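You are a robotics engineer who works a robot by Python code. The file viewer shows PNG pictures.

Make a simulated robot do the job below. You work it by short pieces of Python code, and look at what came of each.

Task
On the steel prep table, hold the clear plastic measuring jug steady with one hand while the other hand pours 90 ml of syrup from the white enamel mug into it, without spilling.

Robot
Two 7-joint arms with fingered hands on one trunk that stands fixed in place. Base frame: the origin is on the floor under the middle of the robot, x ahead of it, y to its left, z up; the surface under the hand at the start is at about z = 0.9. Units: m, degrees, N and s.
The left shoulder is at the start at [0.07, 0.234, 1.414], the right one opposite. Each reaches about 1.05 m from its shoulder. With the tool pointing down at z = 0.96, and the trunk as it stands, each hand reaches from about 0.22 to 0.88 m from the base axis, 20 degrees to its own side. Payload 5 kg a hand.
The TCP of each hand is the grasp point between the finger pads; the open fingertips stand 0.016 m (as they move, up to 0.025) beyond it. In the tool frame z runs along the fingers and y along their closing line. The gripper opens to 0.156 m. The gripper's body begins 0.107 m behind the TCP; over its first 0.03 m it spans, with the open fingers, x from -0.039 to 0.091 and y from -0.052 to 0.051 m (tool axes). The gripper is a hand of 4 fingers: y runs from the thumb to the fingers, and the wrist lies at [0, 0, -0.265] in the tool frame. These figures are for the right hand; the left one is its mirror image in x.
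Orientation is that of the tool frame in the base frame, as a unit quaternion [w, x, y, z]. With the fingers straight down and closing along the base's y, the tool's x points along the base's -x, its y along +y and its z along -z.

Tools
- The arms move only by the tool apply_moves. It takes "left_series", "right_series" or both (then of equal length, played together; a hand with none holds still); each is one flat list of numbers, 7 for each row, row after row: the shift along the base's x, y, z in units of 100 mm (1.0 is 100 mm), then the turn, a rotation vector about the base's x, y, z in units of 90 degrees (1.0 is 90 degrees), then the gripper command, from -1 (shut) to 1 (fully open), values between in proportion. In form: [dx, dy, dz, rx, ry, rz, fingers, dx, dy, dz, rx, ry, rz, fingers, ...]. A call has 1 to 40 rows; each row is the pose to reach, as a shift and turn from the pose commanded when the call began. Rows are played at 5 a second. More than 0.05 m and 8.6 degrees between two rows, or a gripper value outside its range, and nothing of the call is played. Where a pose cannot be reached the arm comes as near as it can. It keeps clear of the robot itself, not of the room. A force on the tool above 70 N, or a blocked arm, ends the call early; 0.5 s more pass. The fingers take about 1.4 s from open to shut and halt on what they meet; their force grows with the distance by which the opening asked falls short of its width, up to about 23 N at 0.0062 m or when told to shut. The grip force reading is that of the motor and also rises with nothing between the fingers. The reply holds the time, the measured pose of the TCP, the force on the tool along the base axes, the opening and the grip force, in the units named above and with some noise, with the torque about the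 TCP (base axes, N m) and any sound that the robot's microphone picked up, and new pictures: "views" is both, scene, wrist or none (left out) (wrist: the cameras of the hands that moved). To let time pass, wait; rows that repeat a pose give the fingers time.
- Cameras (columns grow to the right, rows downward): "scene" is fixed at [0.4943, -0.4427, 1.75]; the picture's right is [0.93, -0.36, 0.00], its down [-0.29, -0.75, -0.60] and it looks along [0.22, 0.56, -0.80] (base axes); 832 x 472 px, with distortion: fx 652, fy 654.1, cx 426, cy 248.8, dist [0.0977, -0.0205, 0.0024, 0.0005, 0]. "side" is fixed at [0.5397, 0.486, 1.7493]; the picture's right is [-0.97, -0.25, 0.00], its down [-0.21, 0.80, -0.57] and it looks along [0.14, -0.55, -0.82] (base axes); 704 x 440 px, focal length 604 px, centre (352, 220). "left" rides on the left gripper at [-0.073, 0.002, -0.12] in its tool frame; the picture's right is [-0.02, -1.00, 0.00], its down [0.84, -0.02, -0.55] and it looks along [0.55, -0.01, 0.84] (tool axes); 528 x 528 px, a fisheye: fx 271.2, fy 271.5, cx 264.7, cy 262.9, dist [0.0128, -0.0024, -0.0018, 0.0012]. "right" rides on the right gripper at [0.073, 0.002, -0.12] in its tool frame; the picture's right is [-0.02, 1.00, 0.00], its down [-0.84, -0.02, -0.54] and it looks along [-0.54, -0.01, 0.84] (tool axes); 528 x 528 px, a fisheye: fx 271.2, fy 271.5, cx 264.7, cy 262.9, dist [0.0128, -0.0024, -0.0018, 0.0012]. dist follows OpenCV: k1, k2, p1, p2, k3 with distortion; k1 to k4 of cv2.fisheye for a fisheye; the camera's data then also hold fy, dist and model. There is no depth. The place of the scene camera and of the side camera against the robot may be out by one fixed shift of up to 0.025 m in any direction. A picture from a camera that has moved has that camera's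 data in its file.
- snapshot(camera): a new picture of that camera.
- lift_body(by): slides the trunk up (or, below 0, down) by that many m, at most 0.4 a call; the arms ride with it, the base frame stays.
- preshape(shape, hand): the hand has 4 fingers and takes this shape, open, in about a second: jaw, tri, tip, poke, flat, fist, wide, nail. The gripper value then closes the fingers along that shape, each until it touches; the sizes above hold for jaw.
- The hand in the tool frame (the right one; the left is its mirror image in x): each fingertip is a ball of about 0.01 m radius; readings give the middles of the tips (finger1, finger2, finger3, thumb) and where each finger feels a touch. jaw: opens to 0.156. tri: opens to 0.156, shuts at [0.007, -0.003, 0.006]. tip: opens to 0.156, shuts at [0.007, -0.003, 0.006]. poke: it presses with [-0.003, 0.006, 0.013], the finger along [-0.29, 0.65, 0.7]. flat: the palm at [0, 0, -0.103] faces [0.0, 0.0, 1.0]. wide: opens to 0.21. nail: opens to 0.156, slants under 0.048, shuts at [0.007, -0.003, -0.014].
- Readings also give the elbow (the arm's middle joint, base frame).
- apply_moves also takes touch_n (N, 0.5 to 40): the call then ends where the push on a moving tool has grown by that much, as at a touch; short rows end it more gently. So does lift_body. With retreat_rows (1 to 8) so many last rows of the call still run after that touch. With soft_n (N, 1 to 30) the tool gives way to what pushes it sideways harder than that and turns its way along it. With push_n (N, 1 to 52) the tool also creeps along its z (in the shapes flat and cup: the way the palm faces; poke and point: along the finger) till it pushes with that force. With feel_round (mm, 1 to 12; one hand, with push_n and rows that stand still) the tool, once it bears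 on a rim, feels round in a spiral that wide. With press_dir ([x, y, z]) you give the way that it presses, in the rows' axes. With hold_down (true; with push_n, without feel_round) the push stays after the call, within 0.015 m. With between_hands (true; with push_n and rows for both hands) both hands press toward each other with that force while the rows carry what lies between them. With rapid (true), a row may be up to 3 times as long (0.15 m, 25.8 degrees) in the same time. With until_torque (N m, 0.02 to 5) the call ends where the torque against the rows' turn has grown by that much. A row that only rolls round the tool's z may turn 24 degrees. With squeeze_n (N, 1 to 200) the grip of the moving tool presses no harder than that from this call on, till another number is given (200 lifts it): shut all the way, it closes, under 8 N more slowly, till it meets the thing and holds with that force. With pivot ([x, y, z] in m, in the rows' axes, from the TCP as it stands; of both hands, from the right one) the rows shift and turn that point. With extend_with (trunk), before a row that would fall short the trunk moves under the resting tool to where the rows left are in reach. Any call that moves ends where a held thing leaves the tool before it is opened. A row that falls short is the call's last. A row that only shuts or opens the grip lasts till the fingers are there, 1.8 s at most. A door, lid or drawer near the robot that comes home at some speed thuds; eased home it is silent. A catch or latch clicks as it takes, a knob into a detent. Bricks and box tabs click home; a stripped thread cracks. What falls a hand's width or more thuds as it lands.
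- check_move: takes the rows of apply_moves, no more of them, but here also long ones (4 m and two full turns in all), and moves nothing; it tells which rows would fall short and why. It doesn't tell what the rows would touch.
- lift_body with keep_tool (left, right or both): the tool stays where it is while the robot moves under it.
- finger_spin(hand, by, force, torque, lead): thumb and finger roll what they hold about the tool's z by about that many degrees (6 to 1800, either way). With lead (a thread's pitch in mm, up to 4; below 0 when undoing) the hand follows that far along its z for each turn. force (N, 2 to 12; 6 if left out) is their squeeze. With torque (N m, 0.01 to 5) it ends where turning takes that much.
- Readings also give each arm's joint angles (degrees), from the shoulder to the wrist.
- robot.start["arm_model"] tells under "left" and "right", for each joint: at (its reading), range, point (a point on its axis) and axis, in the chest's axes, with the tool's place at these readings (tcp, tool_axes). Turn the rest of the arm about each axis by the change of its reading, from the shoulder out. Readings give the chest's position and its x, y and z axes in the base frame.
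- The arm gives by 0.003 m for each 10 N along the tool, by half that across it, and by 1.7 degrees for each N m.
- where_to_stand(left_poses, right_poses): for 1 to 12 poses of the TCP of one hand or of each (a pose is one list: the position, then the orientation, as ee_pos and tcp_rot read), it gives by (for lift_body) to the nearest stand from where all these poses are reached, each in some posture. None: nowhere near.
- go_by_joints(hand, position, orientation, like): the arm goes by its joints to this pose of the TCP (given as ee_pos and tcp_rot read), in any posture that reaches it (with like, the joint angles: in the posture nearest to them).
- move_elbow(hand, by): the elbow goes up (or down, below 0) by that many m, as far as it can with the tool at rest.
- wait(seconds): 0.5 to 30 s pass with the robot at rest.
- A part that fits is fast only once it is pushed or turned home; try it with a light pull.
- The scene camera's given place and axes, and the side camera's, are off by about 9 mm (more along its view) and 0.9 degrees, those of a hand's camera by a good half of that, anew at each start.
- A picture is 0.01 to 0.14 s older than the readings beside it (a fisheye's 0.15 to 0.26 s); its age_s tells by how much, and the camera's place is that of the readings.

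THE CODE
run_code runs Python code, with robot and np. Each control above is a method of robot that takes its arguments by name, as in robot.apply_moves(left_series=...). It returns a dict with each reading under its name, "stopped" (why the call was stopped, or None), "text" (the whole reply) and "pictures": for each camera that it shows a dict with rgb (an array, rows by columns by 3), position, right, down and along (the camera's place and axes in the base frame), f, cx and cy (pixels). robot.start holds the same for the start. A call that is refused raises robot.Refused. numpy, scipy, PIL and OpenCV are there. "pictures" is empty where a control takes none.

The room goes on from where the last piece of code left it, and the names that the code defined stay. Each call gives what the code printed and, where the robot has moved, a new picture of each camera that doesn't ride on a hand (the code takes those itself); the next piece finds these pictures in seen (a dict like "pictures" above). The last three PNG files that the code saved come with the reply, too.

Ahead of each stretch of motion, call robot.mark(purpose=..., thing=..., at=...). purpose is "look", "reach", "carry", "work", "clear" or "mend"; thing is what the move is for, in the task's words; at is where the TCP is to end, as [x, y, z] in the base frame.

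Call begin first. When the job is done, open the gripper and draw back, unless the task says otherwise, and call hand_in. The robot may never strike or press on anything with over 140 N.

Request:
begin()

```text
The code runs in /workdir/runs/start0.
time_s: 0.0
left_ee_pos: [0.4869, 0.2198, 1.2749]
left_tcp_rot: [0.001, 0.0, 1.0, 0.0]
left_ft_force: [-0.3, -0.9, 0.4]
left_wrist_torque: [-0.02, 0.0, 0.0]
left_finger_gap: 0.1557
left_gripper_force: 0.1
left_shape: jaw
left_fingertips: [[-0.0216, 0.0876, 0.0064], [0.0223, 0.0883, 0.0059], [0.022, -0.0882, 0.006], [-0.0229, -0.0884, 0.0063]]
left_joint angles: [81.9, 65.3, -64.1, 113.2, -85.7, 108.3, -42.2]
left_elbow: [0.2468, 0.5444, 1.403]
right_ee_pos: [0.4121, -0.1881, 1.3406]
right_tcp_rot: [0.001, 0.002, 1.0, 0.0]
right_ft_force: [-0.6, 0.1, 0.0]
right_wrist_torque: [0.01, 0.03, 0.0]
right_finger_gap: 0.1559
right_gripper_force: 0.1
right_shape: jaw
right_fingertips: [[0.022, 0.087, 0.0063], [-0.0224, 0.0869, 0.006], [-0.0223, -0.087, 0.0068], [0.0215, -0.0867, 0.0055]]
right_joint angles: [-7.9, 127.4, 28.0, 122.9, -50.0, 83.1, 132.7]
right_elbow: [0.1309, -0.5073, 1.6351]
trunk travel left (down, up): [-0.8, 0.14]
chest position: [0.0002, 0.0004, 1.4142]
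chest axes: [[1.0, -0.0004, -0.0001], [0.0004, 1.0, 0.0], [0.0001, 0.0, 1.0]]
at 0 s; pictures: scene, side
```

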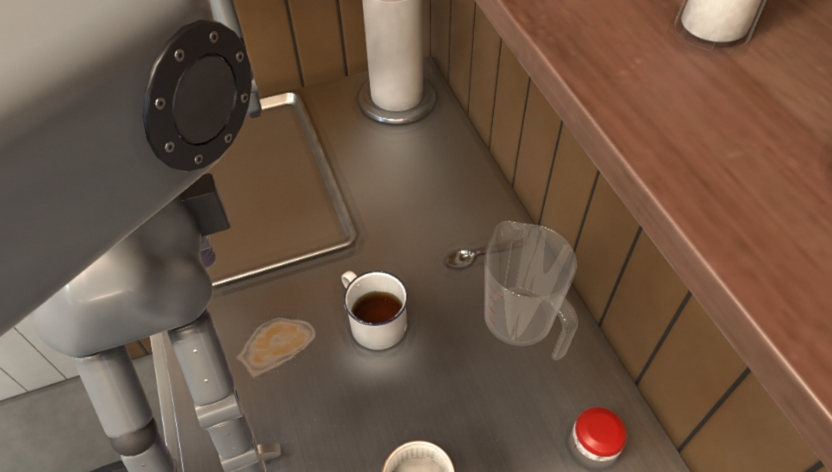

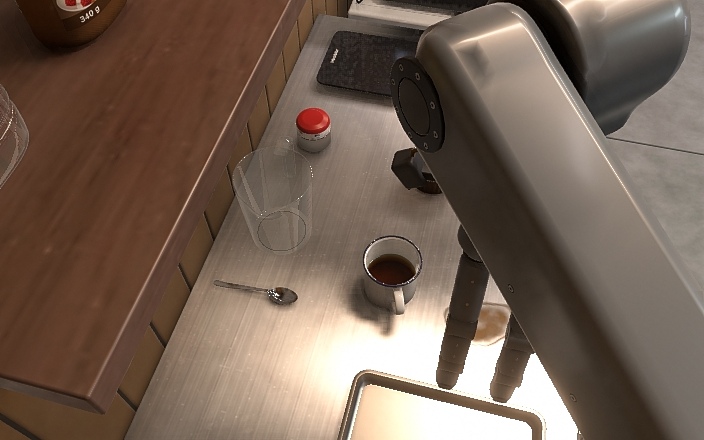

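```python
import json
from PIL import Image
s=robot.start
print(s.keys())
print(json.dumps(s['arm_model'],default=lambda o:np.round(o,4).tolist()))
for k,v in s['pictures'].items():
    print(k,{a:(b if a!='rgb' else b.shape) for a,b in v.items()})
P={}
for c in ['scene','side','left','right']:
    r=robot.snapshot(camera=c)
    p=r['pictures'][c]; P[c]=p
    print(c,{a:(b if a!='rgb' else b.shape) for a,b in p.items()})
    Image.fromarray(p['rgb']).save(f'{c}0.png')
```

```text
dict_keys(['stopped', 'text', 'time_s', 'left_ee_pos', 'left_tcp_rot', 'left_ft_force', 'left_wrist_torque', 'left_finger_gap', 'left_gripper_force', 'left_shape', 'left_fingertips', 'left_joint angles', 'left_elbow', 'right_ee_pos', 'right_tcp_rot', 'right_ft_force', 'right_wrist_torque', 'right_finger_gap', 'right_gripper_force', 'right_shape', 'right_fingertips', 'right_joint angles', 'right_elbow', 'trunk travel left (down, up)', 'chest position', 'chest axes', 'pictures', 'arm_model'])
{"left": {"at": [81.95, 65.35, -64.13, 113.2, -85.73, 108.29, -42.22], "range": [[-66.0, 170.0], [-23.0, 147.0], [-147.0, 147.0], [2.0, 144.0], [-164.0, 164.0], [-115.0, 115.0], [-172.0, 172.0]], "point": [[0.0698, 0.157, 0.0001], [0.0698, 0.2336, 0.0001], [0.1134, 0.3294, -0.0061], [0.2435, 0.5406, -0.01], [0.3535, 0.4681, 0.0349], [0.4865, 0.2205, 0.1254], [0.4866, 0.2205, 0.0704]], "axis": [[0.0, -1.0, 0.0], [0.14, 0.0, 0.9902], [-0.413, -0.9089, 0.0584], [0.2667, -0.182, -0.9464], [-0.6377, 0.703, -0.3149], [0.7405, 0.6721, 0.0007], [-0.0012, 0.0003, 1.0]], "slides": [false, false, false, false, false, false, false], "tcp": [0.4868, 0.2205, -0.1393], "tool_axes": [[-1.0, 0.0, -0.0012], [0.0, 1.0, -0.0003], [0.0012, -0.0003, -1.0]]}, "right": {"at": [-7.94, 127.37, 27.97, 122.93, -49.96, 83.09, 132.66], "range":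 [[-66.0, 170.0], [-23.0, 147.0], [-147.0, 147.0], [2.0, 144.0], [-164.0, 164.0], [-115.0, 115.0], [-172.0, 172.0]], "point": [[0.0698, -0.157, 0.0001], [0.0698, -0.2336, 0.0001], [0.0786, -0.3174, 0.0635], [0.1296, -0.5035, 0.2195], [0.2474, -0.4296, 0.2243], [0.4119, -0.1868, 0.1901], [0.412, -0.1867, 0.1351]], "axis": [[0.0, -1.0, 0.0], [-0.9904, 0.0, 0.1379], [0.0837, -0.7947, 0.6011], [-0.3678, 0.536, 0.7599], [0.7318, 0.671, -0.1191], [-0.6759, 0.737, -0.0004], [0.0012, 0.0005, -1.0]], "slides": [false, false, false, false, false, false, false], "tcp": [0.4122, -0.1866, -0.0746], "tool_axes": [[-1.0, 0.0024, -0.0012], [0.0024, 1.0, 0.0005], [0.0012, 0.0005, -1.0]]}}
scene {'position': array([ 0.4943, -0.4427,  1.75  ]), 'right': array([ 0.9314, -0.364 ,  0.    ]), 'down': array([-0.2921, -0.7475, -0.5966]), 'along': array([ 0.2172,  0.5557, -0.8025]), 'f': 652.0, 'cx': 426.0, 'cy': 248.8, 'fy': 654.1, 'dist': array([ 0.0977, -0.0205,  0.0024,  0.0005,  0.    ]), 'model': 'radial', 'age_s': 0.021, 'rgb': (472, 832, 3)}
right {'position': array([ 0.3387, -0.1852,  1.4593]), 'right': array([0.0268, 0.9996, 0.002 ]), 'down': array([ 0.8373, -0.0235,  0.5461]), 'along': array([ 0.5459, -0.013 , -0.8377]), 'f': 271.2, 'cx': 264.7, 'cy': 262.9, 'fy': 271.5, 'dist': array([ 0.0128, -0.0024, -0.0018,  0.0012]), 'model': 'fisheye', 'age_s': 0.183, 'rgb': (528, 528, 3)}
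left {'position': array([0.5596, 0.2221, 1.3947]), 'right': array([ 2.300e-02, -9.997e-01,  3.000e-04]), 'down': array([-0.8387, -0.0191,  0.5442]), 'along': array([-0.544 , -0.0129, -0.839 ]), 'f': 271.2, 'cx': 264.7, 'cy': 262.9, 'fy': 271.5, 'dist': array([ 0.0128, -0.0024, -0.0018,  0.0012]), 'model': 'fisheye', 'age_s': 0.242, 'rgb': (528, 528, 3)}
side {'position': array([0.5397, 0.486 , 1.7493]), 'right': array([-0.9681, -0.2506,  0.    ]), 'down': array([-0.206 ,  0.7959, -0.5693]), 'along': array([ 0.1426, -0.5511, -0.8221]), 'f': 604.4, 'cx': 352.0, 'cy': 220.0, 'age_s': 0.043, 'rgb': (440, 704, 3)}
scene {'position': array([ 0.4943, -0.4427,  1.75  ]), 'right': array([ 0.9314, -0.364 ,  0.    ]), 'down': array([-0.2921, -0.7475, -0.5966]), 'along': array([ 0.2172,  0.5557, -0.8025]), 'f': 652.0, 'cx': 426.0, 'cy': 248.8, 'fy': 654.1, 'dist': array([ 0.0977, -0.0205,  0.0024,  0.0005,  0.    ]), 'model': 'radial', 'age_s': 0.021, 'rgb': (472, 832, 3)}
side {'position': array([0.5397, 0.486 , 1.7493]), 'right': array([-0.9681, -0.2506,  0.    ]), 'down': array([-0.206 ,  0.7959, -0.5693]), 'along': array([ 0.1426, -0.5511, -0.8221]), 'f': 604.4, 'cx': 352.0, 'cy': 220.0, 'age_s': 0.043, 'rgb': (440, 704, 3)}
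left {'position': array([0.5596, 0.2221, 1.3947]), 'right': array([ 2.300e-02, -9.997e-01,  3.000e-04]), 'down': array([-0.8387, -0.0191,  0.5442]), 'along': array([-0.544 , -0.0129, -0.839 ]), 'f': 271.2, 'cx': 264.7, 'cy': 262.9, 'fy': 271.5, 'dist': array([ 0.0128, -0.0024, -0.0018,  0.0012]), 'model': 'fisheye', 'age_s': 0.242, 'rgb': (528, 528, 3)}
right {'position': array([ 0.3387, -0.1852,  1.4593]), 'right': array([0.0268, 0.9996, 0.002 ]), 'down': array([ 0.8373, -0.0235,  0.5461]), 'along': array([ 0.5459, -0.013 , -0.8377]), 'f': 271.2, 'cx': 264.7, 'cy': 262.9, 'fy': 271.5, 'dist': array([ 0.0128, -0.0024, -0.0018,  0.0012]), 'model': 'fisheye', 'age_s': 0.183, 'rgb': (528, 528, 3)}
at 0 s; pictures: side0.png, left0.png, right0.png
```

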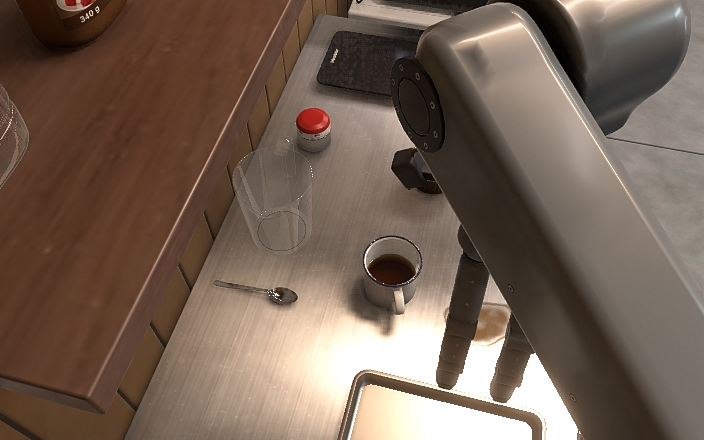

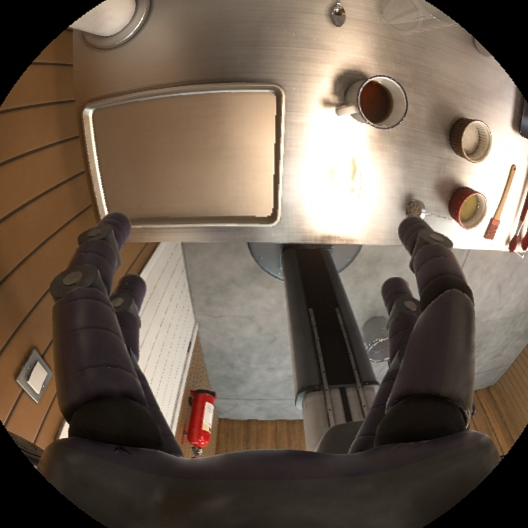

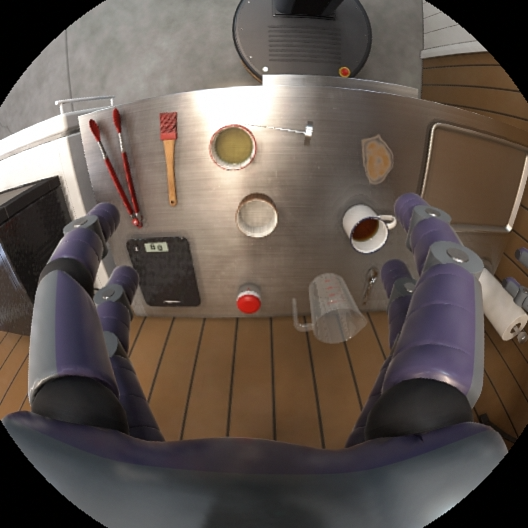

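```python
import cv2
def crop(p,x0,y0,x1,y1,k,name,grid=True,gain=1.0):
    im=p['rgb'][y0:y1,x0:x1].astype(np.float32)*gain
    im=np.clip(im,0,255).astype(np.uint8)
    im=cv2.resize(im,None,fx=k,fy=k,interpolation=cv2.INTER_CUBIC)
    im=np.ascontiguousarray(im)
    if grid:
        st=10 if k>=6 else 20
        for x in range((x0//st+1)*st,x1,st):
            X=int((x-x0+0.5)*k); cv2.line(im,(X,0),(X,8),(0,255,0),1); cv2.putText(im,str(x),(X-12,20),0,0.35,(0,255,0),1)
        for y in range((y0//st+1)*st,y1,st):
            Y=int((y-y0+0.5)*k); cv2.line(im,(0,Y),(8,Y),(0,255,0),1); cv2.putText(im,str(y),(10,Y+4),0,0.35,(0,255,0),1)
    if name: Image.fromarray(im).save(name)
    return im
def ray(p,u,v):
    fx=p['f']; fy=p.get('fy',fx)
    K=np.array([[fx,0,p['cx']],[0,fy,p['cy']],[0,0,1.]])
    pt=np.array([[[u,v]]],float)
    if p.get('model')=='fisheye':
        x,y=(u-p['cx'])/fx,(v-p['cy'])/fy
        td=np.hypot(x,y); th=td; k=p['dist']
        for _ in range(20):
            th=td/(1+k[0]*th**2+k[1]*th**4+k[2]*th**6+k[3]*th**8)
        d=np.array([np.sin(th)*x/max(td,1e-9),np.sin(th)*y/max(td,1e-9),np.cos(th)])
    elif 'dist' in p:
        q=cv2.undistortPoints(pt,K,np.array(p['dist']))[0,0]; d=np.array([q[0],q[1],1])
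    else: d=np.array([(u-p['cx'])/fx,(v-p['cy'])/fy,1])
    w=d[0]*p['right']+d[1]*p['down']+d[2]*p['along']
    return np.array(p['position']),w/np.linalg.norm(w)
def proj(p,X):
    X=np.atleast_2d(X)-p['position']
    c=np.stack([X@p['right'],X@p['down'],X@p['along']],1)
    fx=p['f']; fy=p.get('fy',fx)
    if p.get('model')=='fisheye':
        r=np.hypot(c[:,0],c[:,1]); th=np.arctan2(r,c[:,2]); k=p['dist']
        td=th*(1+k[0]*th**2+k[1]*th**4+k[2]*th**6+k[3]*th**8)
        x=td*c[:,0]/r; y=td*c[:,1]/r
    else:
        x=c[:,0]/c[:,2]; y=c[:,1]/c[:,2]
        if 'dist' in p:
            k1,k2,p1,p2,k3=p['dist']; r2=x*x+y*y; f=1+k1*r2+k2*r2**2+k3*r2**3
            x,y=x*f+2*p1*x*y+p2*(r2+2*x*x), y*f+p1*(r2+2*y*y)+2*p2*x*y
    return np.stack([fx*x+p['cx'],fy*y+p['cy']],1)
def onz(p,u,v,z):
    o,d=ray(p,u,v); return o+d*(z-o[2])/d[2]
def tri(obs):
    A=np.zeros((3,3));b=np.zeros(3);R=[]
    for p,u,v in obs:
        o,d=ray(p,u,v);M=np.eye(3)-np.outer(d,d);A+=M;b+=M@o;R.append((o,M))
    X=np.linalg.solve(A,b)
    return X,[round(float(np.linalg.norm(M@(X-o))),4) for o,M in R]
crop(P['scene'],320,200,600,380,4,'a.png',gain=1.2)
crop(P['side'],200,120,440,330,4,'b.png',gain=1.2)
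crop(P['right'],270,180,420,360,6,'c.png',gain=1.2)
```

```text
at 0 s; pictures: a.png, b.png, c.png
```

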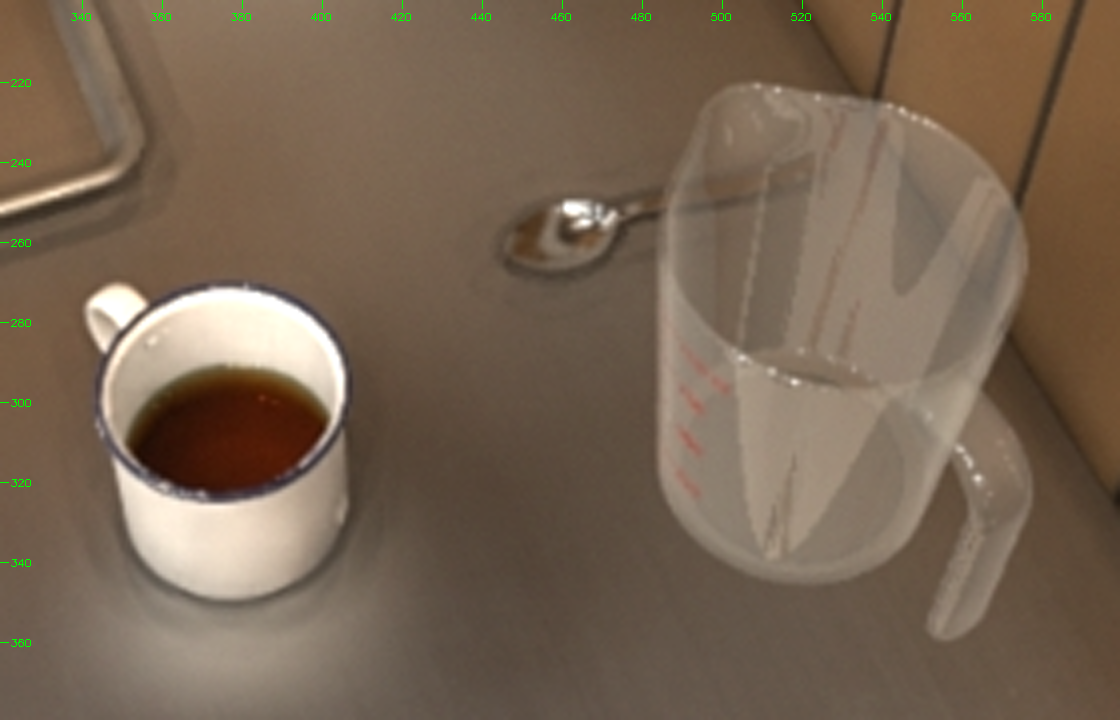

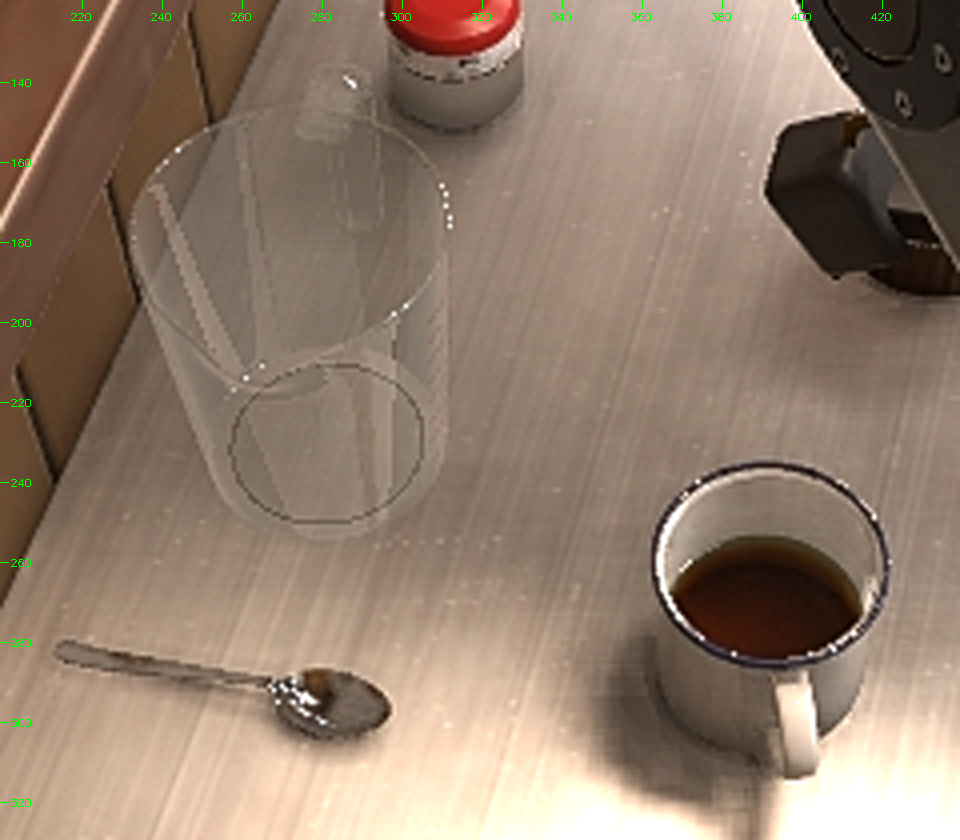

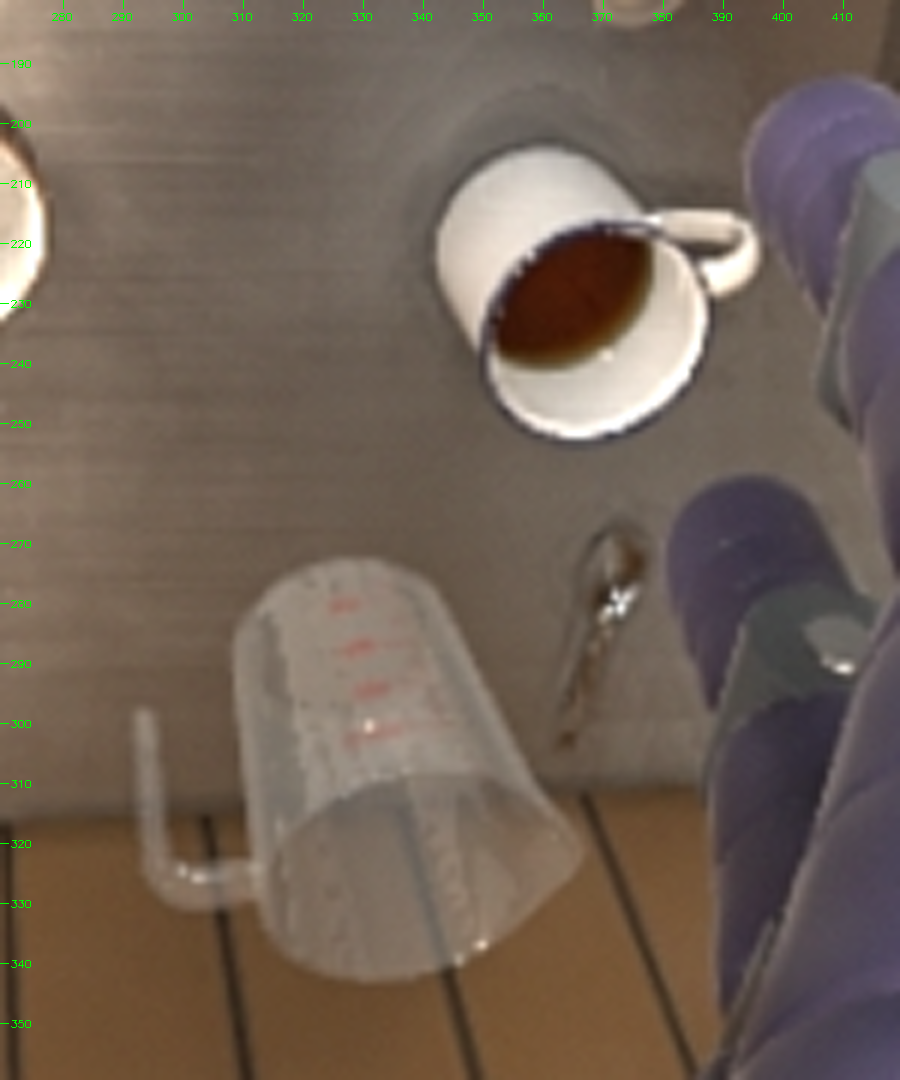

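```python
crop(P['left'],300,0,500,170,5,'a.png',gain=1.0)
crop(P['right'],100,100,330,330,4,'b.png',gain=1.1)
crop(P['side'],400,260,580,440,5,'c.png',gain=1.0)
S,D,L,R=P['scene'],P['side'],P['left'],P['right']
print('mug rim',tri([(S,375.7,297.5),(D,392.3,260.5),(R,369,234.3),(L,382.5,102)]))
print('mug rim SD',tri([(S,375.7,297.5),(D,392.3,260.5)]))
print('mug rim LR',tri([(R,369,234.3),(L,382.5,102)]))
print('spoon',tri([(S,460,258),(D,282,295)]),tri([(R,372.5,274),(L,339,14)]))
print('cap',tri([(S,600,431),(D,313,120)]),tri([(S,600,431),(D,313,120),(R,249,301)]))
```

```text
mug rim (array([0.59472137, 0.03345034, 0.9769024 ]), [0.0131, 0.0084, 0.0077, 0.0131])
mug rim SD (array([0.60086313, 0.03131496, 0.98994545]), [0.0045, 0.0045])
mug rim LR (array([0.58983651, 0.03452021, 0.96381106]), [0.005, 0.005])
spoon (array([0.7564133 , 0.09339178, 0.92307138]), [0.0045, 0.0045]) (array([0.7492064 , 0.0972095 , 0.89302976]), [0.0023, 0.0023])
cap (array([ 0.80155783, -0.23503162,  0.96340833]), [0.0035, 0.0035]) (array([ 0.79933927, -0.23656818,  0.9511695 ]), [0.0107, 0.0063, 0.0135])
at 0 s; pictures: a.png, b.png, c.png
```

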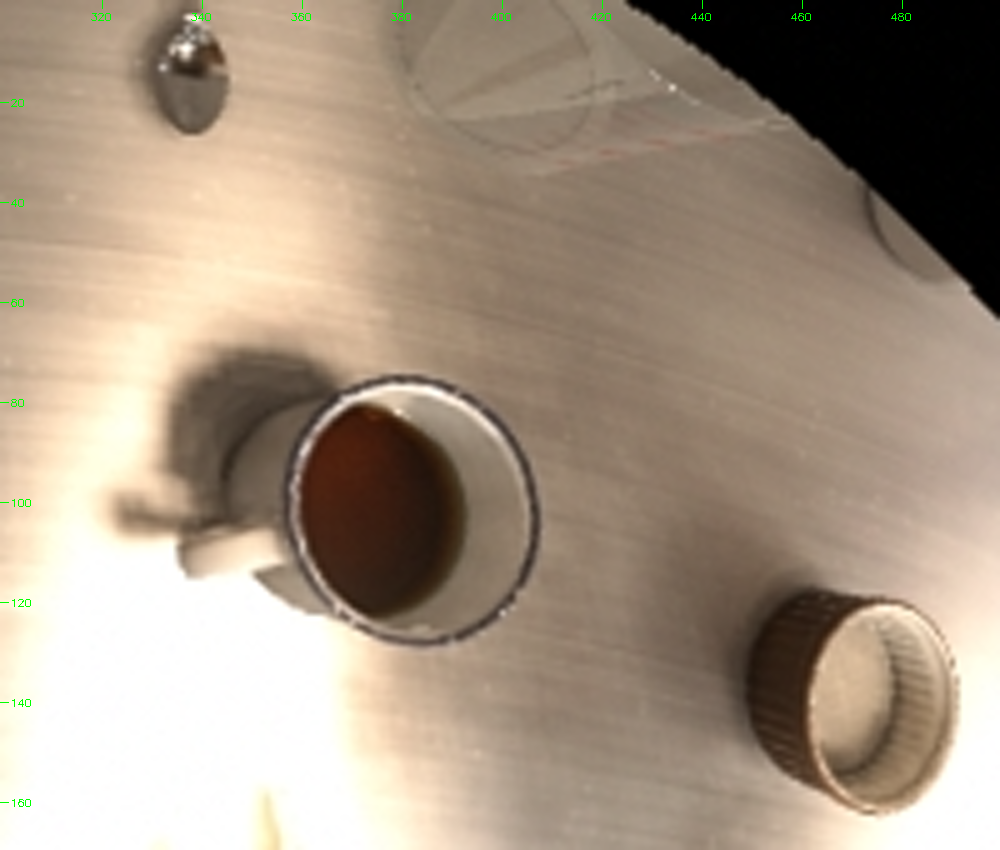

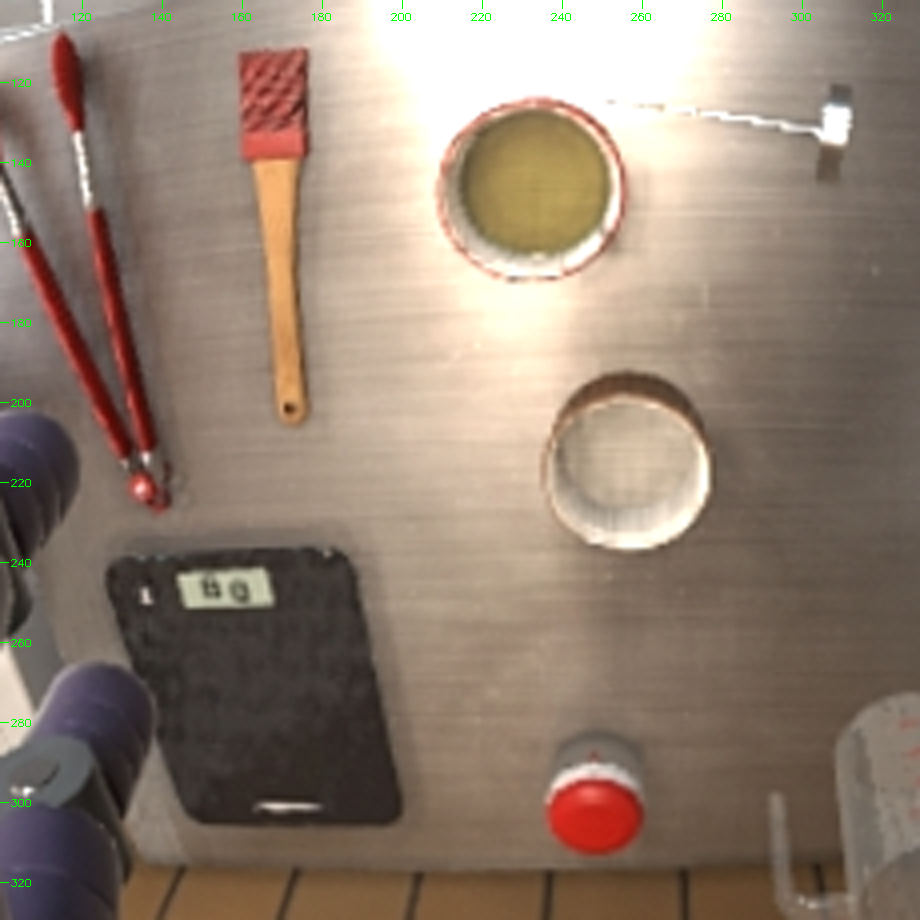

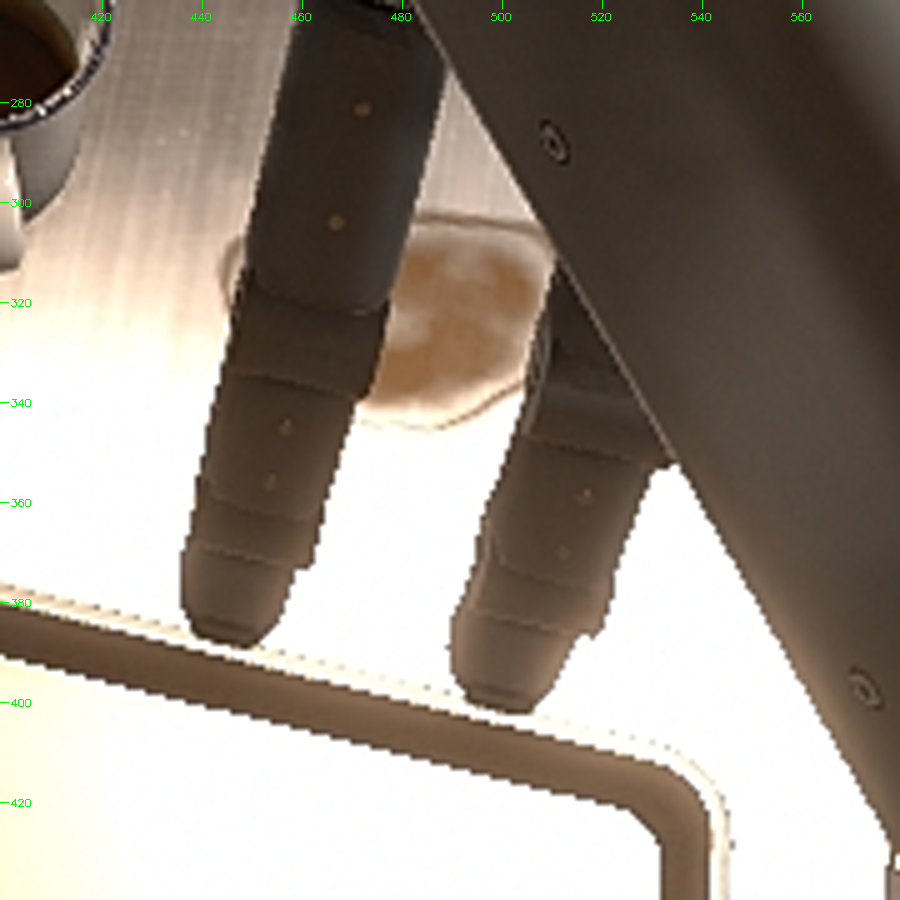

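```python
from scipy.optimize import least_squares
from scipy.spatial.transform import Rotation as Ro
def q2R(q): return Ro.from_quat([q[1],q[2],q[3],q[0]]).as_matrix()
def R2q(M):
    q=Ro.from_matrix(M).as_quat(); return [float(q[3]),float(q[0]),float(q[1]),float(q[2])]
def adj(p,dp,dr):
    M=Ro.from_rotvec(dr).as_matrix(); q=dict(p)
    q['position']=np.array(p['position'])+dp
    for k in ['right','down','along']: q[k]=M@np.array(p[k])
    return q
cams={'S':S,'D':D,'R':R,'L':L}
obs={'mug':{'S':(375.7,297.5),'D':(392.3,260.5),'R':(369,234.3),'L':(382.2,101.5)},
'sp1':{'S':(445.5,263),'D':(297,296),'R':(372.5,266.5),'L':(338,26)},
'sp2':{'S':(522,243),'D':(213.5,282),'R':(363.8,304)},
'cap':{'S':(600.5,430),'D':(313,119),'R':(248.3,303.5)},
'ram':{'R':(256.5,217),'L':(476,140.5)},
'oil':{'R':(232.5,146.5),'L':(473,211)},
'jbot':{'D':(281.3,230.3),'L':(400.5,12)},
}
names=list(obs)
X0=[tri([(cams[c],*uv) for c,uv in obs[n].items()])[0] for n in names]
known=[('D',np.array([0.4869+0.022,0.2198+0.088,1.269]),(446.5,377)),('D',np.array([0.4869-0.022,0.2198+0.088,1.269]),(501.5,390))]
def unpack(x):
    sh=x[:3]; C={}
    for i,c in enumerate('SDRL'):
        C[c]=adj(cams[c],x[3+6*i:6+6*i]+(sh if c in 'SD' else 0),x[6+6*i:9+6*i])
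    return C,x[27:].reshape(-1,3)
def res(x):
    C,X=unpack(x); r=list(x[:3]/0.013)
    for i,c in enumerate('SDRL'):
        sp,sr=(0.006,0.009) if c in 'SD' else (0.003,0.005)
        r+=list(x[3+6*i:6+6*i]/sp)+list(x[6+6*i:9+6*i]/sr)
    for n,Xn in zip(names,X):
        for c,uv in obs[n].items(): r+=list((proj(C[c],Xn)[0]-uv)/0.8)
    for c,Xn,uv in known: r+=list((proj(C[c],Xn)[0]-uv)/2.5)
    return np.array(r)
o=least_squares(res,np.r_[np.zeros(27),np.ravel(X0)])
C,X=unpack(o.x); print(np.round(o.x[:27],4),o.cost)
for n,Xn in zip(names,X): print(n,np.round(Xn,4))
print(np.round(res(o.x)[27:],1))
S1,D1,R1,L1=[C[c] for c in 'SDRL']
print('mug handle',tri([(S1,346,275),(D1,399,308),(R1,394,224),(L1,340,111)]))
print('jug handle bottom',tri([(S1,556,357),(D1,290,176),(R1,293.7,298)]))
print('jug handle elbow',tri([(S1,569,320),(D1,285,141),(R1,298,327)]))
print('spout',tri([(S1,503,222),(D1,264,218),(R1,366.5,322)]))
print('jug rim c',tri([(S1,531,260),(D1,272,178),(R1,337,326)]))
for uv in [(200,318),(260,318),(330,314),(370,312)]: print('back edge R',onz(R1,*uv,0.895))
for uv in [(205,265),(260,135),(130,435)]: print('back edge D',onz(D1,*uv,0.895))
for uv in [(450,85),(575,285),(685,455)]: print('back edge S',onz(S1,*uv,0.895))
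for z in [1.3,1.35,1.4,1.45,1.5]:
    print(z,'shelf S',np.round(onz(S1,490,0,z),3),np.round(onz(S1,832,430,z),3),'D',np.round(onz(D1,288,0,z),3),np.round(onz(D1,88,400,z),3))
```

```text
[-0.0052  0.0019 -0.0104 -0.0062 -0.0031  0.0019 -0.0022  0.0011  0.001
  0.0051  0.0035 -0.0041  0.0023  0.0063  0.0042  0.0007  0.0021  0.0005
  0.0047 -0.0003  0.0011  0.0045 -0.0026 -0.0003 -0.0023 -0.004   0.0003] 10.617004345937177
mug [0.5936 0.036  0.9686]
sp1 [0.7262 0.0968 0.9018]
sp2 [0.8643 0.0997 0.8876]
cap [ 0.7991 -0.233   0.9406]
ram [ 0.5668 -0.2027  0.9343]
oil [ 0.4159 -0.2424  0.9385]
jbot [ 0.8001 -0.0362  0.8648]
[-0.6  0.1  0.3  0.1 -0.1 -0.1  0.3 -1.  -0.1  0.8  0.   0.7  1.1  1.2
  0.8 -0.   0.8 -0.9  0.7  0.3 -0.6 -0.8 -0.2  0.  -0.4 -0.4  0.1 -0.5
 -0.   0.1 -0.1  0.1 -0.   0.1 -0.1  0.1 -0.2 -0.5 -0.6  0.4 -0.6 -0.3
 -0.4  0.1]
mug handle (array([0.56958585, 0.0994571 , 0.95374894]), [0.0019, 0.002, 0.0055, 0.0032])
jug handle bottom (array([ 0.80543069, -0.11490064,  0.91687005]), [0.0003, 0.0003, 0.0005])
jug handle elbow (array([ 0.80762543, -0.11240549,  1.01422641]), [0.0012, 0.0048, 0.0049])
spout (array([0.78639922, 0.04902078, 1.032886  ]), [0.0032, 0.0069, 0.0039])
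jug rim c (array([ 0.79635435, -0.02222936,  1.03109404]), [0.001, 0.0038, 0.0028])
back edge R [ 0.89680669 -0.38568999  0.895     ]
back edge R [ 0.89838997 -0.20737042  0.895     ]
back edge R [ 0.89263621 -0.00139899  0.895     ]
back edge R [0.8948674  0.12598809 0.895     ]
back edge D [0.88718369 0.07769546 0.895     ]
back edge D [ 0.89665424 -0.20921743  0.895     ]
back edge D [0.88221356 0.35092939 0.895     ]
back edge S [0.89946809 0.49561324 0.895     ]
back edge S [ 0.89915829 -0.00820951  0.895     ]
back edge S [ 0.90091015 -0.28653629  0.895     ]
1.3 shelf S [0.799 0.165 1.3  ] [ 0.802 -0.381  1.3  ] D [ 0.764 -0.079  1.3  ] [0.758 0.404 1.3  ]
1.35 shelf S [0.763 0.096 1.35 ] [ 0.766 -0.388  1.35 ] D [ 0.738 -0.013  1.35 ] [0.732 0.414 1.35 ]
1.4 shelf S [0.728 0.027 1.4  ] [ 0.73  -0.395  1.4  ] D [0.713 0.052 1.4  ] [0.707 0.424 1.4  ]
1.45 shelf S [ 0.692 -0.042  1.45 ] [ 0.694 -0.402  1.45 ] D [0.687 0.118 1.45 ] [0.682 0.434 1.45 ]
1.5 shelf S [ 0.656 -0.111  1.5  ] [ 0.658 -0.409  1.5  ] D [0.661 0.183 1.5  ] [0.657 0.444 1.5  ]
at 0 s; pictures: none, as the robot has not moved
```

```python
del obs['jbot']; names=list(obs)
X0=[tri([(cams[c],*uv) for c,uv in obs[n].items()])[0] for n in names]
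o=least_squares(res,np.r_[np.zeros(27),np.ravel(X0)])
C,X=unpack(o.x); print(np.round(o.x[:27],4),o.cost); BA0=o.x.copy()
for n,Xn in zip(names,X): print(n,np.round(Xn,4))
S1,D1,R1,L1=[C[c] for c in 'SDRL']
def circ(c,r,n=720):
    a=np.linspace(0,2*np.pi,n,endpoint=False); return np.c_[c[0]+r*np.cos(a),c[1]+r*np.sin(a),np.full(n,c[2])]
def cres(p,pts,c,r):
    out=[]
    for u,v in pts:
        X=onz(p,u,v,c[2]); e=X[:2]-c[:2]; n=e/np.linalg.norm(e)
        Y=np.r_[c[:2]+r*n,c[2]]; T=np.r_[-n[1],n[0],0]*1e-3
        a,b=proj(p,np.array([Y,Y+T])); t=(b-a)/np.linalg.norm(b-a); d=np.array([u,v])-a
        out.append(d[0]*t[1]-d[1]*t[0])
    return out
def cp(pts,x0,y0,k): return [(x0+(a+0.5)/k-0.5,y0+(b+0.5)/k-0.5) for a,b in pts]
def fitc(data,x0):
    o=least_squares(lambda x:np.concatenate([cres(p,pts,x[:3],x[3]) for p,pts in data]),x0)
    return np.round(o.x,4),np.round(np.sqrt(np.mean(o.fun**2)),2)
mugrim=[(S1,cp([(100,390),(225,286),(348,385),(220,497),(135,315),(315,318),(312,465),(135,465)],320,200,4)),
(D1,cp([(655,560),(770,464),(888,565),(775,663),(690,490),(855,492),(855,635),(690,635)],200,120,4)),
(R1,cp([(485,350),(620,225),(710,315),(580,440),(530,260),(680,400)],270,180,6)),
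(L1,cp([(288,500),(405,377),(539,520),(420,643),(325,410),(500,420),(505,607),(325,600)],300,0,5))]
print('mug rim',fitc(mugrim,[0.59,0.036,0.97,0.04]))
jugrim=[(S1,cp([(668,225),(690,300),(740,355),(830,385),(920,378),(990,335),(1026,260),(1000,180),(930,122),(870,100)],320,200,4)),
(D1,cp([(132,230),(178,150),(250,112),(370,120),(443,186),(449,225),(406,306),(150,300)],200,120,4)),
(R1,cp([(262,900),(290,955),(370,982),(460,960),(300,830),(380,785),(450,772)],270,180,6))]
print('jug rim',fitc(jugrim,[0.797,-0.03,1.03,0.055]))
jugbot=[(S1,cp([(662,485),(700,545),(760,575),(810,582),(870,565),(910,530)],320,200,4)),
(D1,cp([(218,490),(260,525),(320,540),(380,528),(425,495),(443,455)],200,120,4)),
(R1,cp([(236,640),(275,590),(350,558),(420,578)],270,180,6))]
print('jug bot',fitc(jugbot,[0.797,-0.03,0.895,0.045]))
mugbot=[(S1,cp([(125,530),(160,578),(230,598),(295,578),(335,530)],320,200,4)),
(D1,cp([(660,685),(700,735),(760,755),(830,730),(860,685)],200,120,4)),
(R1,cp([(438,240),(470,180),(540,146),(600,170)],270,180,6)),
(L1,cp([(228,485),(245,435),(290,405),(260,575),(300,605)],300,0,5))]
print('mug bot',fitc(mugbot,[0.59,0.036,0.895,0.04]))
liq=[(S1,cp([(135,430),(175,380),(232,366),(290,380),(325,420)],320,200,4)),
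(D1,cp([(675,590),(710,552),(765,536),(825,555),(858,600)],200,120,4)),
(R1,cp([(500,355),(550,368),(610,345),(645,305),(655,260)],270,180,6)),
(L1,cp([(380,405),(435,435),(466,510),(445,580),(390,618)],300,0,5))]
print('liq',fitc(liq,[0.59,0.036,0.94,0.04]))
print('mug handle',tri([(S1,346,275),(D1,399,308),(R1,394,224),(L1,340,111)]))
print('jug handle bottom',tri([(S1,556,357),(D1,290,176),(R1,293.7,298)]))
print('jug handle elbow',tri([(S1,569,320),(D1,285,141),(R1,298,327)]))
print('spout',tri([(S1,503,222),(D1,264,218),(R1,366.5,322)]))
```

```text
[-0.0049  0.0013 -0.0105 -0.0062 -0.0031  0.0017 -0.0025  0.0015  0.0011
  0.0052  0.0034 -0.004   0.0036  0.0074  0.0053  0.0008  0.0019  0.
  0.0042  0.0004  0.0012  0.0042 -0.0021  0.0001 -0.0028 -0.0048 -0.0002] 9.890661126344416
mug [0.5936 0.0357 0.9672]
sp1 [0.7265 0.0967 0.9001]
sp2 [0.8647 0.0998 0.8855]
cap [ 0.7998 -0.2334  0.9384]
ram [ 0.5665 -0.2032  0.934 ]
oil [ 0.4155 -0.2428  0.9383]
mug rim (array([0.5936, 0.0358, 0.9705, 0.0432]), np.float64(0.7))
jug rim (array([ 0.7955, -0.022 ,  1.0334,  0.0588]), np.float64(1.14))
jug bot (array([ 0.794 , -0.0224,  0.8896,  0.0506]), np.float64(0.59))
mug bot (array([0.5934, 0.036 , 0.8925, 0.0404]), np.float64(0.38))
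liq (array([0.593 , 0.0357, 0.9262, 0.0376]), np.float64(0.67))
mug handle (array([0.56956307, 0.09932461, 0.9523289 ]), [0.0019, 0.0021, 0.0055, 0.0031])
jug handle bottom (array([ 0.8059611 , -0.11509648,  0.91479504]), [0.0004, 0.0004, 0.0007])
jug handle elbow (array([ 0.80817176, -0.11258918,  1.01243648]), [0.0012, 0.0049, 0.005])
spout (array([0.786767  , 0.04900488, 1.03130373]), [0.0032, 0.007, 0.004])
at 0 s; pictures: none, as the robot has not moved
```

```python
from scipy.spatial.transform import Slerp
def frame(hand,A,p):
    A,p=np.radians([A,p]); z=np.array([np.cos(p)*np.cos(A),np.cos(p)*np.sin(A),-np.sin(p)])
    up=np.array([np.sin(p)*np.cos(A),np.sin(p)*np.sin(A),np.cos(p)])
    x=up if hand=='right' else -up
    return np.c_[x,np.cross(z,x),z]
cmd={h:[np.array(s[h+'_ee_pos']),q2R(s[h+'_tcp_rot'])] for h in ['left','right']}
def rows(hand,path):
    p0,M0=cmd[hand]; out=[]
    for p,M,g in path:
        out+=list((np.array(p)-p0)*10)+list(Ro.from_matrix(M@M0.T).as_rotvec()/(np.pi/2))+[g]
    return [float(v) for v in out]
def tilt(d,th):
    d=np.radians(d); return Ro.from_rotvec(np.radians(th)*np.array([-np.sin(d),np.cos(d),0])).as_matrix()
for A in [72,78,84]:
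    M=frame('right',A,20); H=np.array([0.806,-0.113,0.97])
    r=robot.check_move(right_series=rows('right',[(H-0.08*M[:,2]+[0,0,0.03],M,0),(H,M,0)]))
    print(A,r['text'])
print(r.keys())
M=frame('left',-55,20); G=np.array([0.5935,0.036,0.935])
r=robot.check_move(left_series=rows('left',[(G-0.1*M[:,2],M,0),(G,M,0),(G+[0,0,0.18],M,0),([0.79,0.05,1.11],tilt(-95,40)@M,0),([0.79,0.05,1.10],tilt(-95,72)@M,0)]))
print(r['text'])
for uv in [(72,70),(80,130),(95,215)]: print('left wall',onz(L1,*uv,0.891))
for uv in [(200,243),(380,246)]: print('front edge',onz(L1,*uv,0.891))
for uv in [(283,90),(280,222),(88,108)]: print('tray',onz(L1,*uv,0.915))
print('towel',onz(S1,397,100,0.90), 'thing',tri([(R1,308,131),(L1,416,208)]))
```

```text
72 right hand would fall short: row 1, 2 (row 1: joint 1, 2 at its end (1 is at the shoulder); short by 0.099 m and 24.0 degrees; another posture of the arm reaches the last pose; with extend_with the robot looks for a place from which the rows are in reach)
right fingertips at the last pose, as now bent (base frame): [[0.893, -0.126, 0.988], [0.888, -0.14, 0.946], [0.723, -0.086, 0.946], [0.728, -0.072, 0.987]]
78 right hand would fall short: row 1, 2 (row 1: joint 1, 2 at its end (1 is at the shoulder); short by 0.124 m and 29.0 degrees; another posture of the arm reaches the last pose; with extend_with the robot looks for a place from which the rows are in reach)
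right fingertips at the last pose, as now bent (base frame): [[0.894, -0.117, 0.988], [0.891, -0.131, 0.946], [0.721, -0.095, 0.946], [0.724, -0.081, 0.987]]
84 right hand would fall short: row 1, 2 (row 1: joint 1, 2 at its end (1 is at the shoulder); short by 0.145 m and 32.0 degrees; the last pose is in reach with the trunk moved by -0.05 m; with extend_with the robot looks for a place from which the rows are in reach)
right fingertips at the last pose, as now bent (base frame): [[0.894, -0.108, 0.988], [0.893, -0.122, 0.946], [0.72, -0.104, 0.946], [0.721, -0.089, 0.987]]
dict_keys(['stopped', 'text', 'right hand would fall short', 'right fingertips at the last pose, as now bent (base frame)', 'pictures'])
left hand would fall short: row 1, 2 (row 1: joint 7 at its end (1 is at the shoulder); short by 0.006 m and 2.0 degrees; another posture of the arm reaches the last pose; with extend_with the robot looks for a place from which the rows are in reach)
left fingertips at the last pose, as now bent (base frame): [[0.865, 0.041, 1.15], [0.86, 0.084, 1.148], [0.722, 0.061, 1.041], [0.728, 0.018, 1.042]]
left wall [0.68745797 0.60412922 0.891     ]
left wall [0.55507041 0.59572858 0.891     ]
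left wall [0.36111738 0.59750724 0.891     ]
front edge [0.28836735 0.35098688 0.891     ]
front edge [ 0.29116411 -0.04811373  0.891     ]
tray [0.59528326 0.18886771 0.915     ]
tray [0.35030545 0.18393633 0.915     ]
tray [0.59551607 0.55226207 0.915     ]
towel [0.78511773 0.48536969 0.9       ] thing (array([ 0.39389285, -0.09857536,  0.91394959]), [0.004, 0.004])
at 0 s; pictures: scene, side
```

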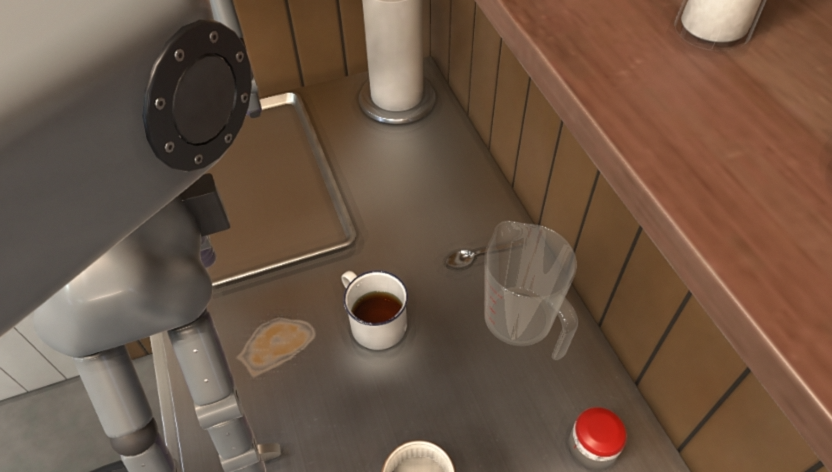

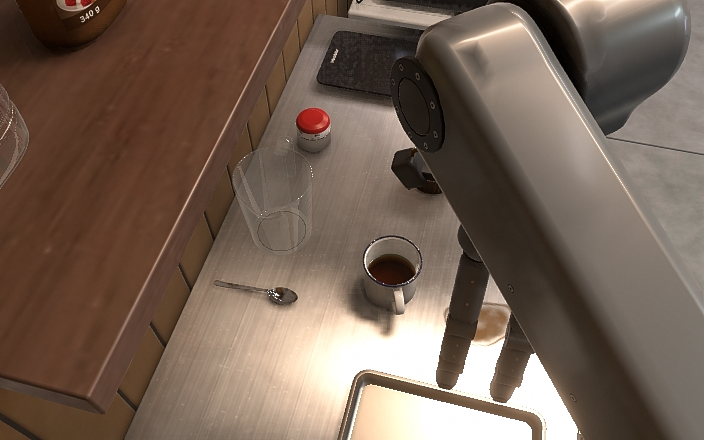

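```python
AM=s['arm_model']
def fk(hand,q,chest=np.array([0,0,1.4142]),pts=False):
    m=AM[hand]; Rr=np.eye(3); t=np.zeros(3); Pp=[];Ax=[]
    for i in range(7):
        a=np.array(m['axis'][i],float); a/=np.linalg.norm(a); p=np.array(m['point'][i])
        Pp.append(Rr@p+t+chest); Ax.append(Rr@a)
        Ri=Ro.from_rotvec(a*np.radians(q[i]-m['at'][i])).as_matrix()
        t=Rr@(p-Ri@p)+t; Rr=Rr@Ri
    T=np.array(m['tool_axes']).T
    pos=Rr@np.array(m['tcp'])+t+chest
    return (pos,Rr@T,np.array(Pp),np.array(Ax)) if pts else (pos,Rr@T)
def ik(hand,p,M,q0,chest=np.array([0,0,1.4142]),w=1e-4,margin=0):
    rg=np.array(AM[hand]['range'])
    def f(q):
        a,B=fk(hand,q,chest); return np.r_[(a-p)*5,Ro.from_matrix(B@M.T).as_rotvec(),w*(q-q0)]
    o=least_squares(f,np.clip(q0,rg[:,0]+margin+.01,rg[:,1]-margin-.01),bounds=(rg[:,0]+margin,rg[:,1]-margin))
    return o.x,np.linalg.norm(o.fun[:6])
rng=np.random.default_rng(0)
def explore(hand,p,M,n=40,chest=np.array([0,0,1.4142])):
    rg=np.array(AM[hand]['range']); out=[]
    for i in range(n):
        q,e=ik(hand,p,M,rng.uniform(rg[:,0],rg[:,1]),chest,w=1e-5)
        if e<2e-3: out.append(q)
    out.sort(key=lambda q:(np.sign(q[5]),q[2]))
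    for q in out: print(np.round(q),np.round(fk(hand,q,chest,True)[2][3],3))
H=np.array([0.806,-0.113,0.97])
print('right');explore('right',H,frame('right',76,20),24)
print('left');explore('left',G,frame('left',-55,20),24)
```

```text
right
[  75.   13. -147.   16. -137.  -72.  -25.] [ 0.397 -0.294  1.297]
[  73.   18. -120.   21. -164.  -68.  -22.] [ 0.393 -0.316  1.3  ]
[ 47.  18. -26.  41. 102. -73.  -1.] [ 0.337 -0.33   1.205]
[ 45.   6.   5.  40.  71. -83.  -2.] [ 0.34  -0.274  1.19 ]
[ 45.   6.   5.  40.  71. -83.  -2.] [ 0.34  -0.274  1.19 ]
[ 50.  -2.  31.  36.  45. -89.  -8.] [ 0.357 -0.235  1.21 ]
[ 71.  -1. 114.  17. -37. -84. -24.] [ 0.398 -0.259  1.288]
[ 73.   2. 129.  15. -52. -82. -25.] [ 0.398 -0.269  1.289]
[  74.   21. -147.   37.   47.   65.  138.] [ 0.384 -0.345  1.298]
[  71.   23. -136.   35.   36.   64.  141.] [ 0.376 -0.352  1.285]
[ 76.  -2. 147.  40. 115.  85. 134.] [ 0.404 -0.238  1.302]
left
[  62.   55. -105.   95. -133.  -17.  -73.] [0.265 0.505 1.301]
[  61.   56. -104.   95. -134.  -16.  -72.] [0.263 0.506 1.299]
[  48.   58.  -86.   99. -164.   -9.  -48.] [0.232 0.513 1.272]
[  48.   58.  -86.   99. -164.   -9.  -48.] [0.232 0.513 1.272]
[  48.   58.  -86.   99. -164.   -9.  -48.] [0.232 0.513 1.272]
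[  6.  49. -45. 112.  77. -13.  48.] [0.12  0.482 1.169]
[  81.   50. -133.  112.  106.   28.   56.] [0.31  0.485 1.355]
[  72.   54. -121.  112.  104.   21.   52.] [0.281 0.503 1.327]
[  54.   58. -100.  112.  103.   12.   45.] [0.239 0.515 1.286]
[ 47.  59. -90. 112. 105.   8.  40.] [0.222 0.517 1.27 ]
[ 40.  59. -82. 111. 110.   4.  33.] [0.21  0.517 1.257]
[ 16.  53. -64. 104.   9.   5. 120.] [0.149 0.497 1.193]
[  3.  44. -43.  94. -50.  18. 169.] [0.109 0.461 1.147]
at 0 s; pictures: none, as the robot has not moved
```

```python
crop(P['left'],0,180,240,480,4,'a.png',gain=1.3)
crop(P['right'],380,0,528,200,5,'b.png',gain=1.3)
def ony(p,u,v,y):
    o,d=ray(p,u,v); return o+d*(y-o[1])/d[1]
for uv in [(158,245),(140,290),(62,430),(35,375),(185,260),(197,325)]: print(uv,np.round(ony(L1,*uv,0.598),3), np.round(onz(L1,*uv,0),3))
for uv in [(422,57),(480,52),(422,5)]: print(uv,np.round(ony(R1,*uv,0.598),3), np.round(onz(R1,*uv,0),3))
```

```text
(158, 245) [0.101 0.598 0.564] [-0.214  0.855  0.   ]
(140, 290) [0.057 0.598 0.774] [-0.576  1.07   0.   ]
(62, 430) [0.095 0.598 1.269] [-4.65   4.421  0.   ]
(35, 375) [0.225 0.598 1.228] [-2.266  3.378  0.   ]
(185, 260) [-0.144  0.598  0.278] [-0.32   0.692  0.   ]
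(197, 325) [-0.611  0.598  0.27 ] [-0.893  0.689  0.   ]
(422, 57) [0.017 0.598 0.158] [-0.023  0.693 -0.   ]
(480, 52) [0.03  0.598 0.594] [-0.183  1.134  0.   ]
(422, 5) [-0.277  0.598  0.168] [-0.357  0.7    0.   ]
at 0 s; pictures: a.png, b.png
```

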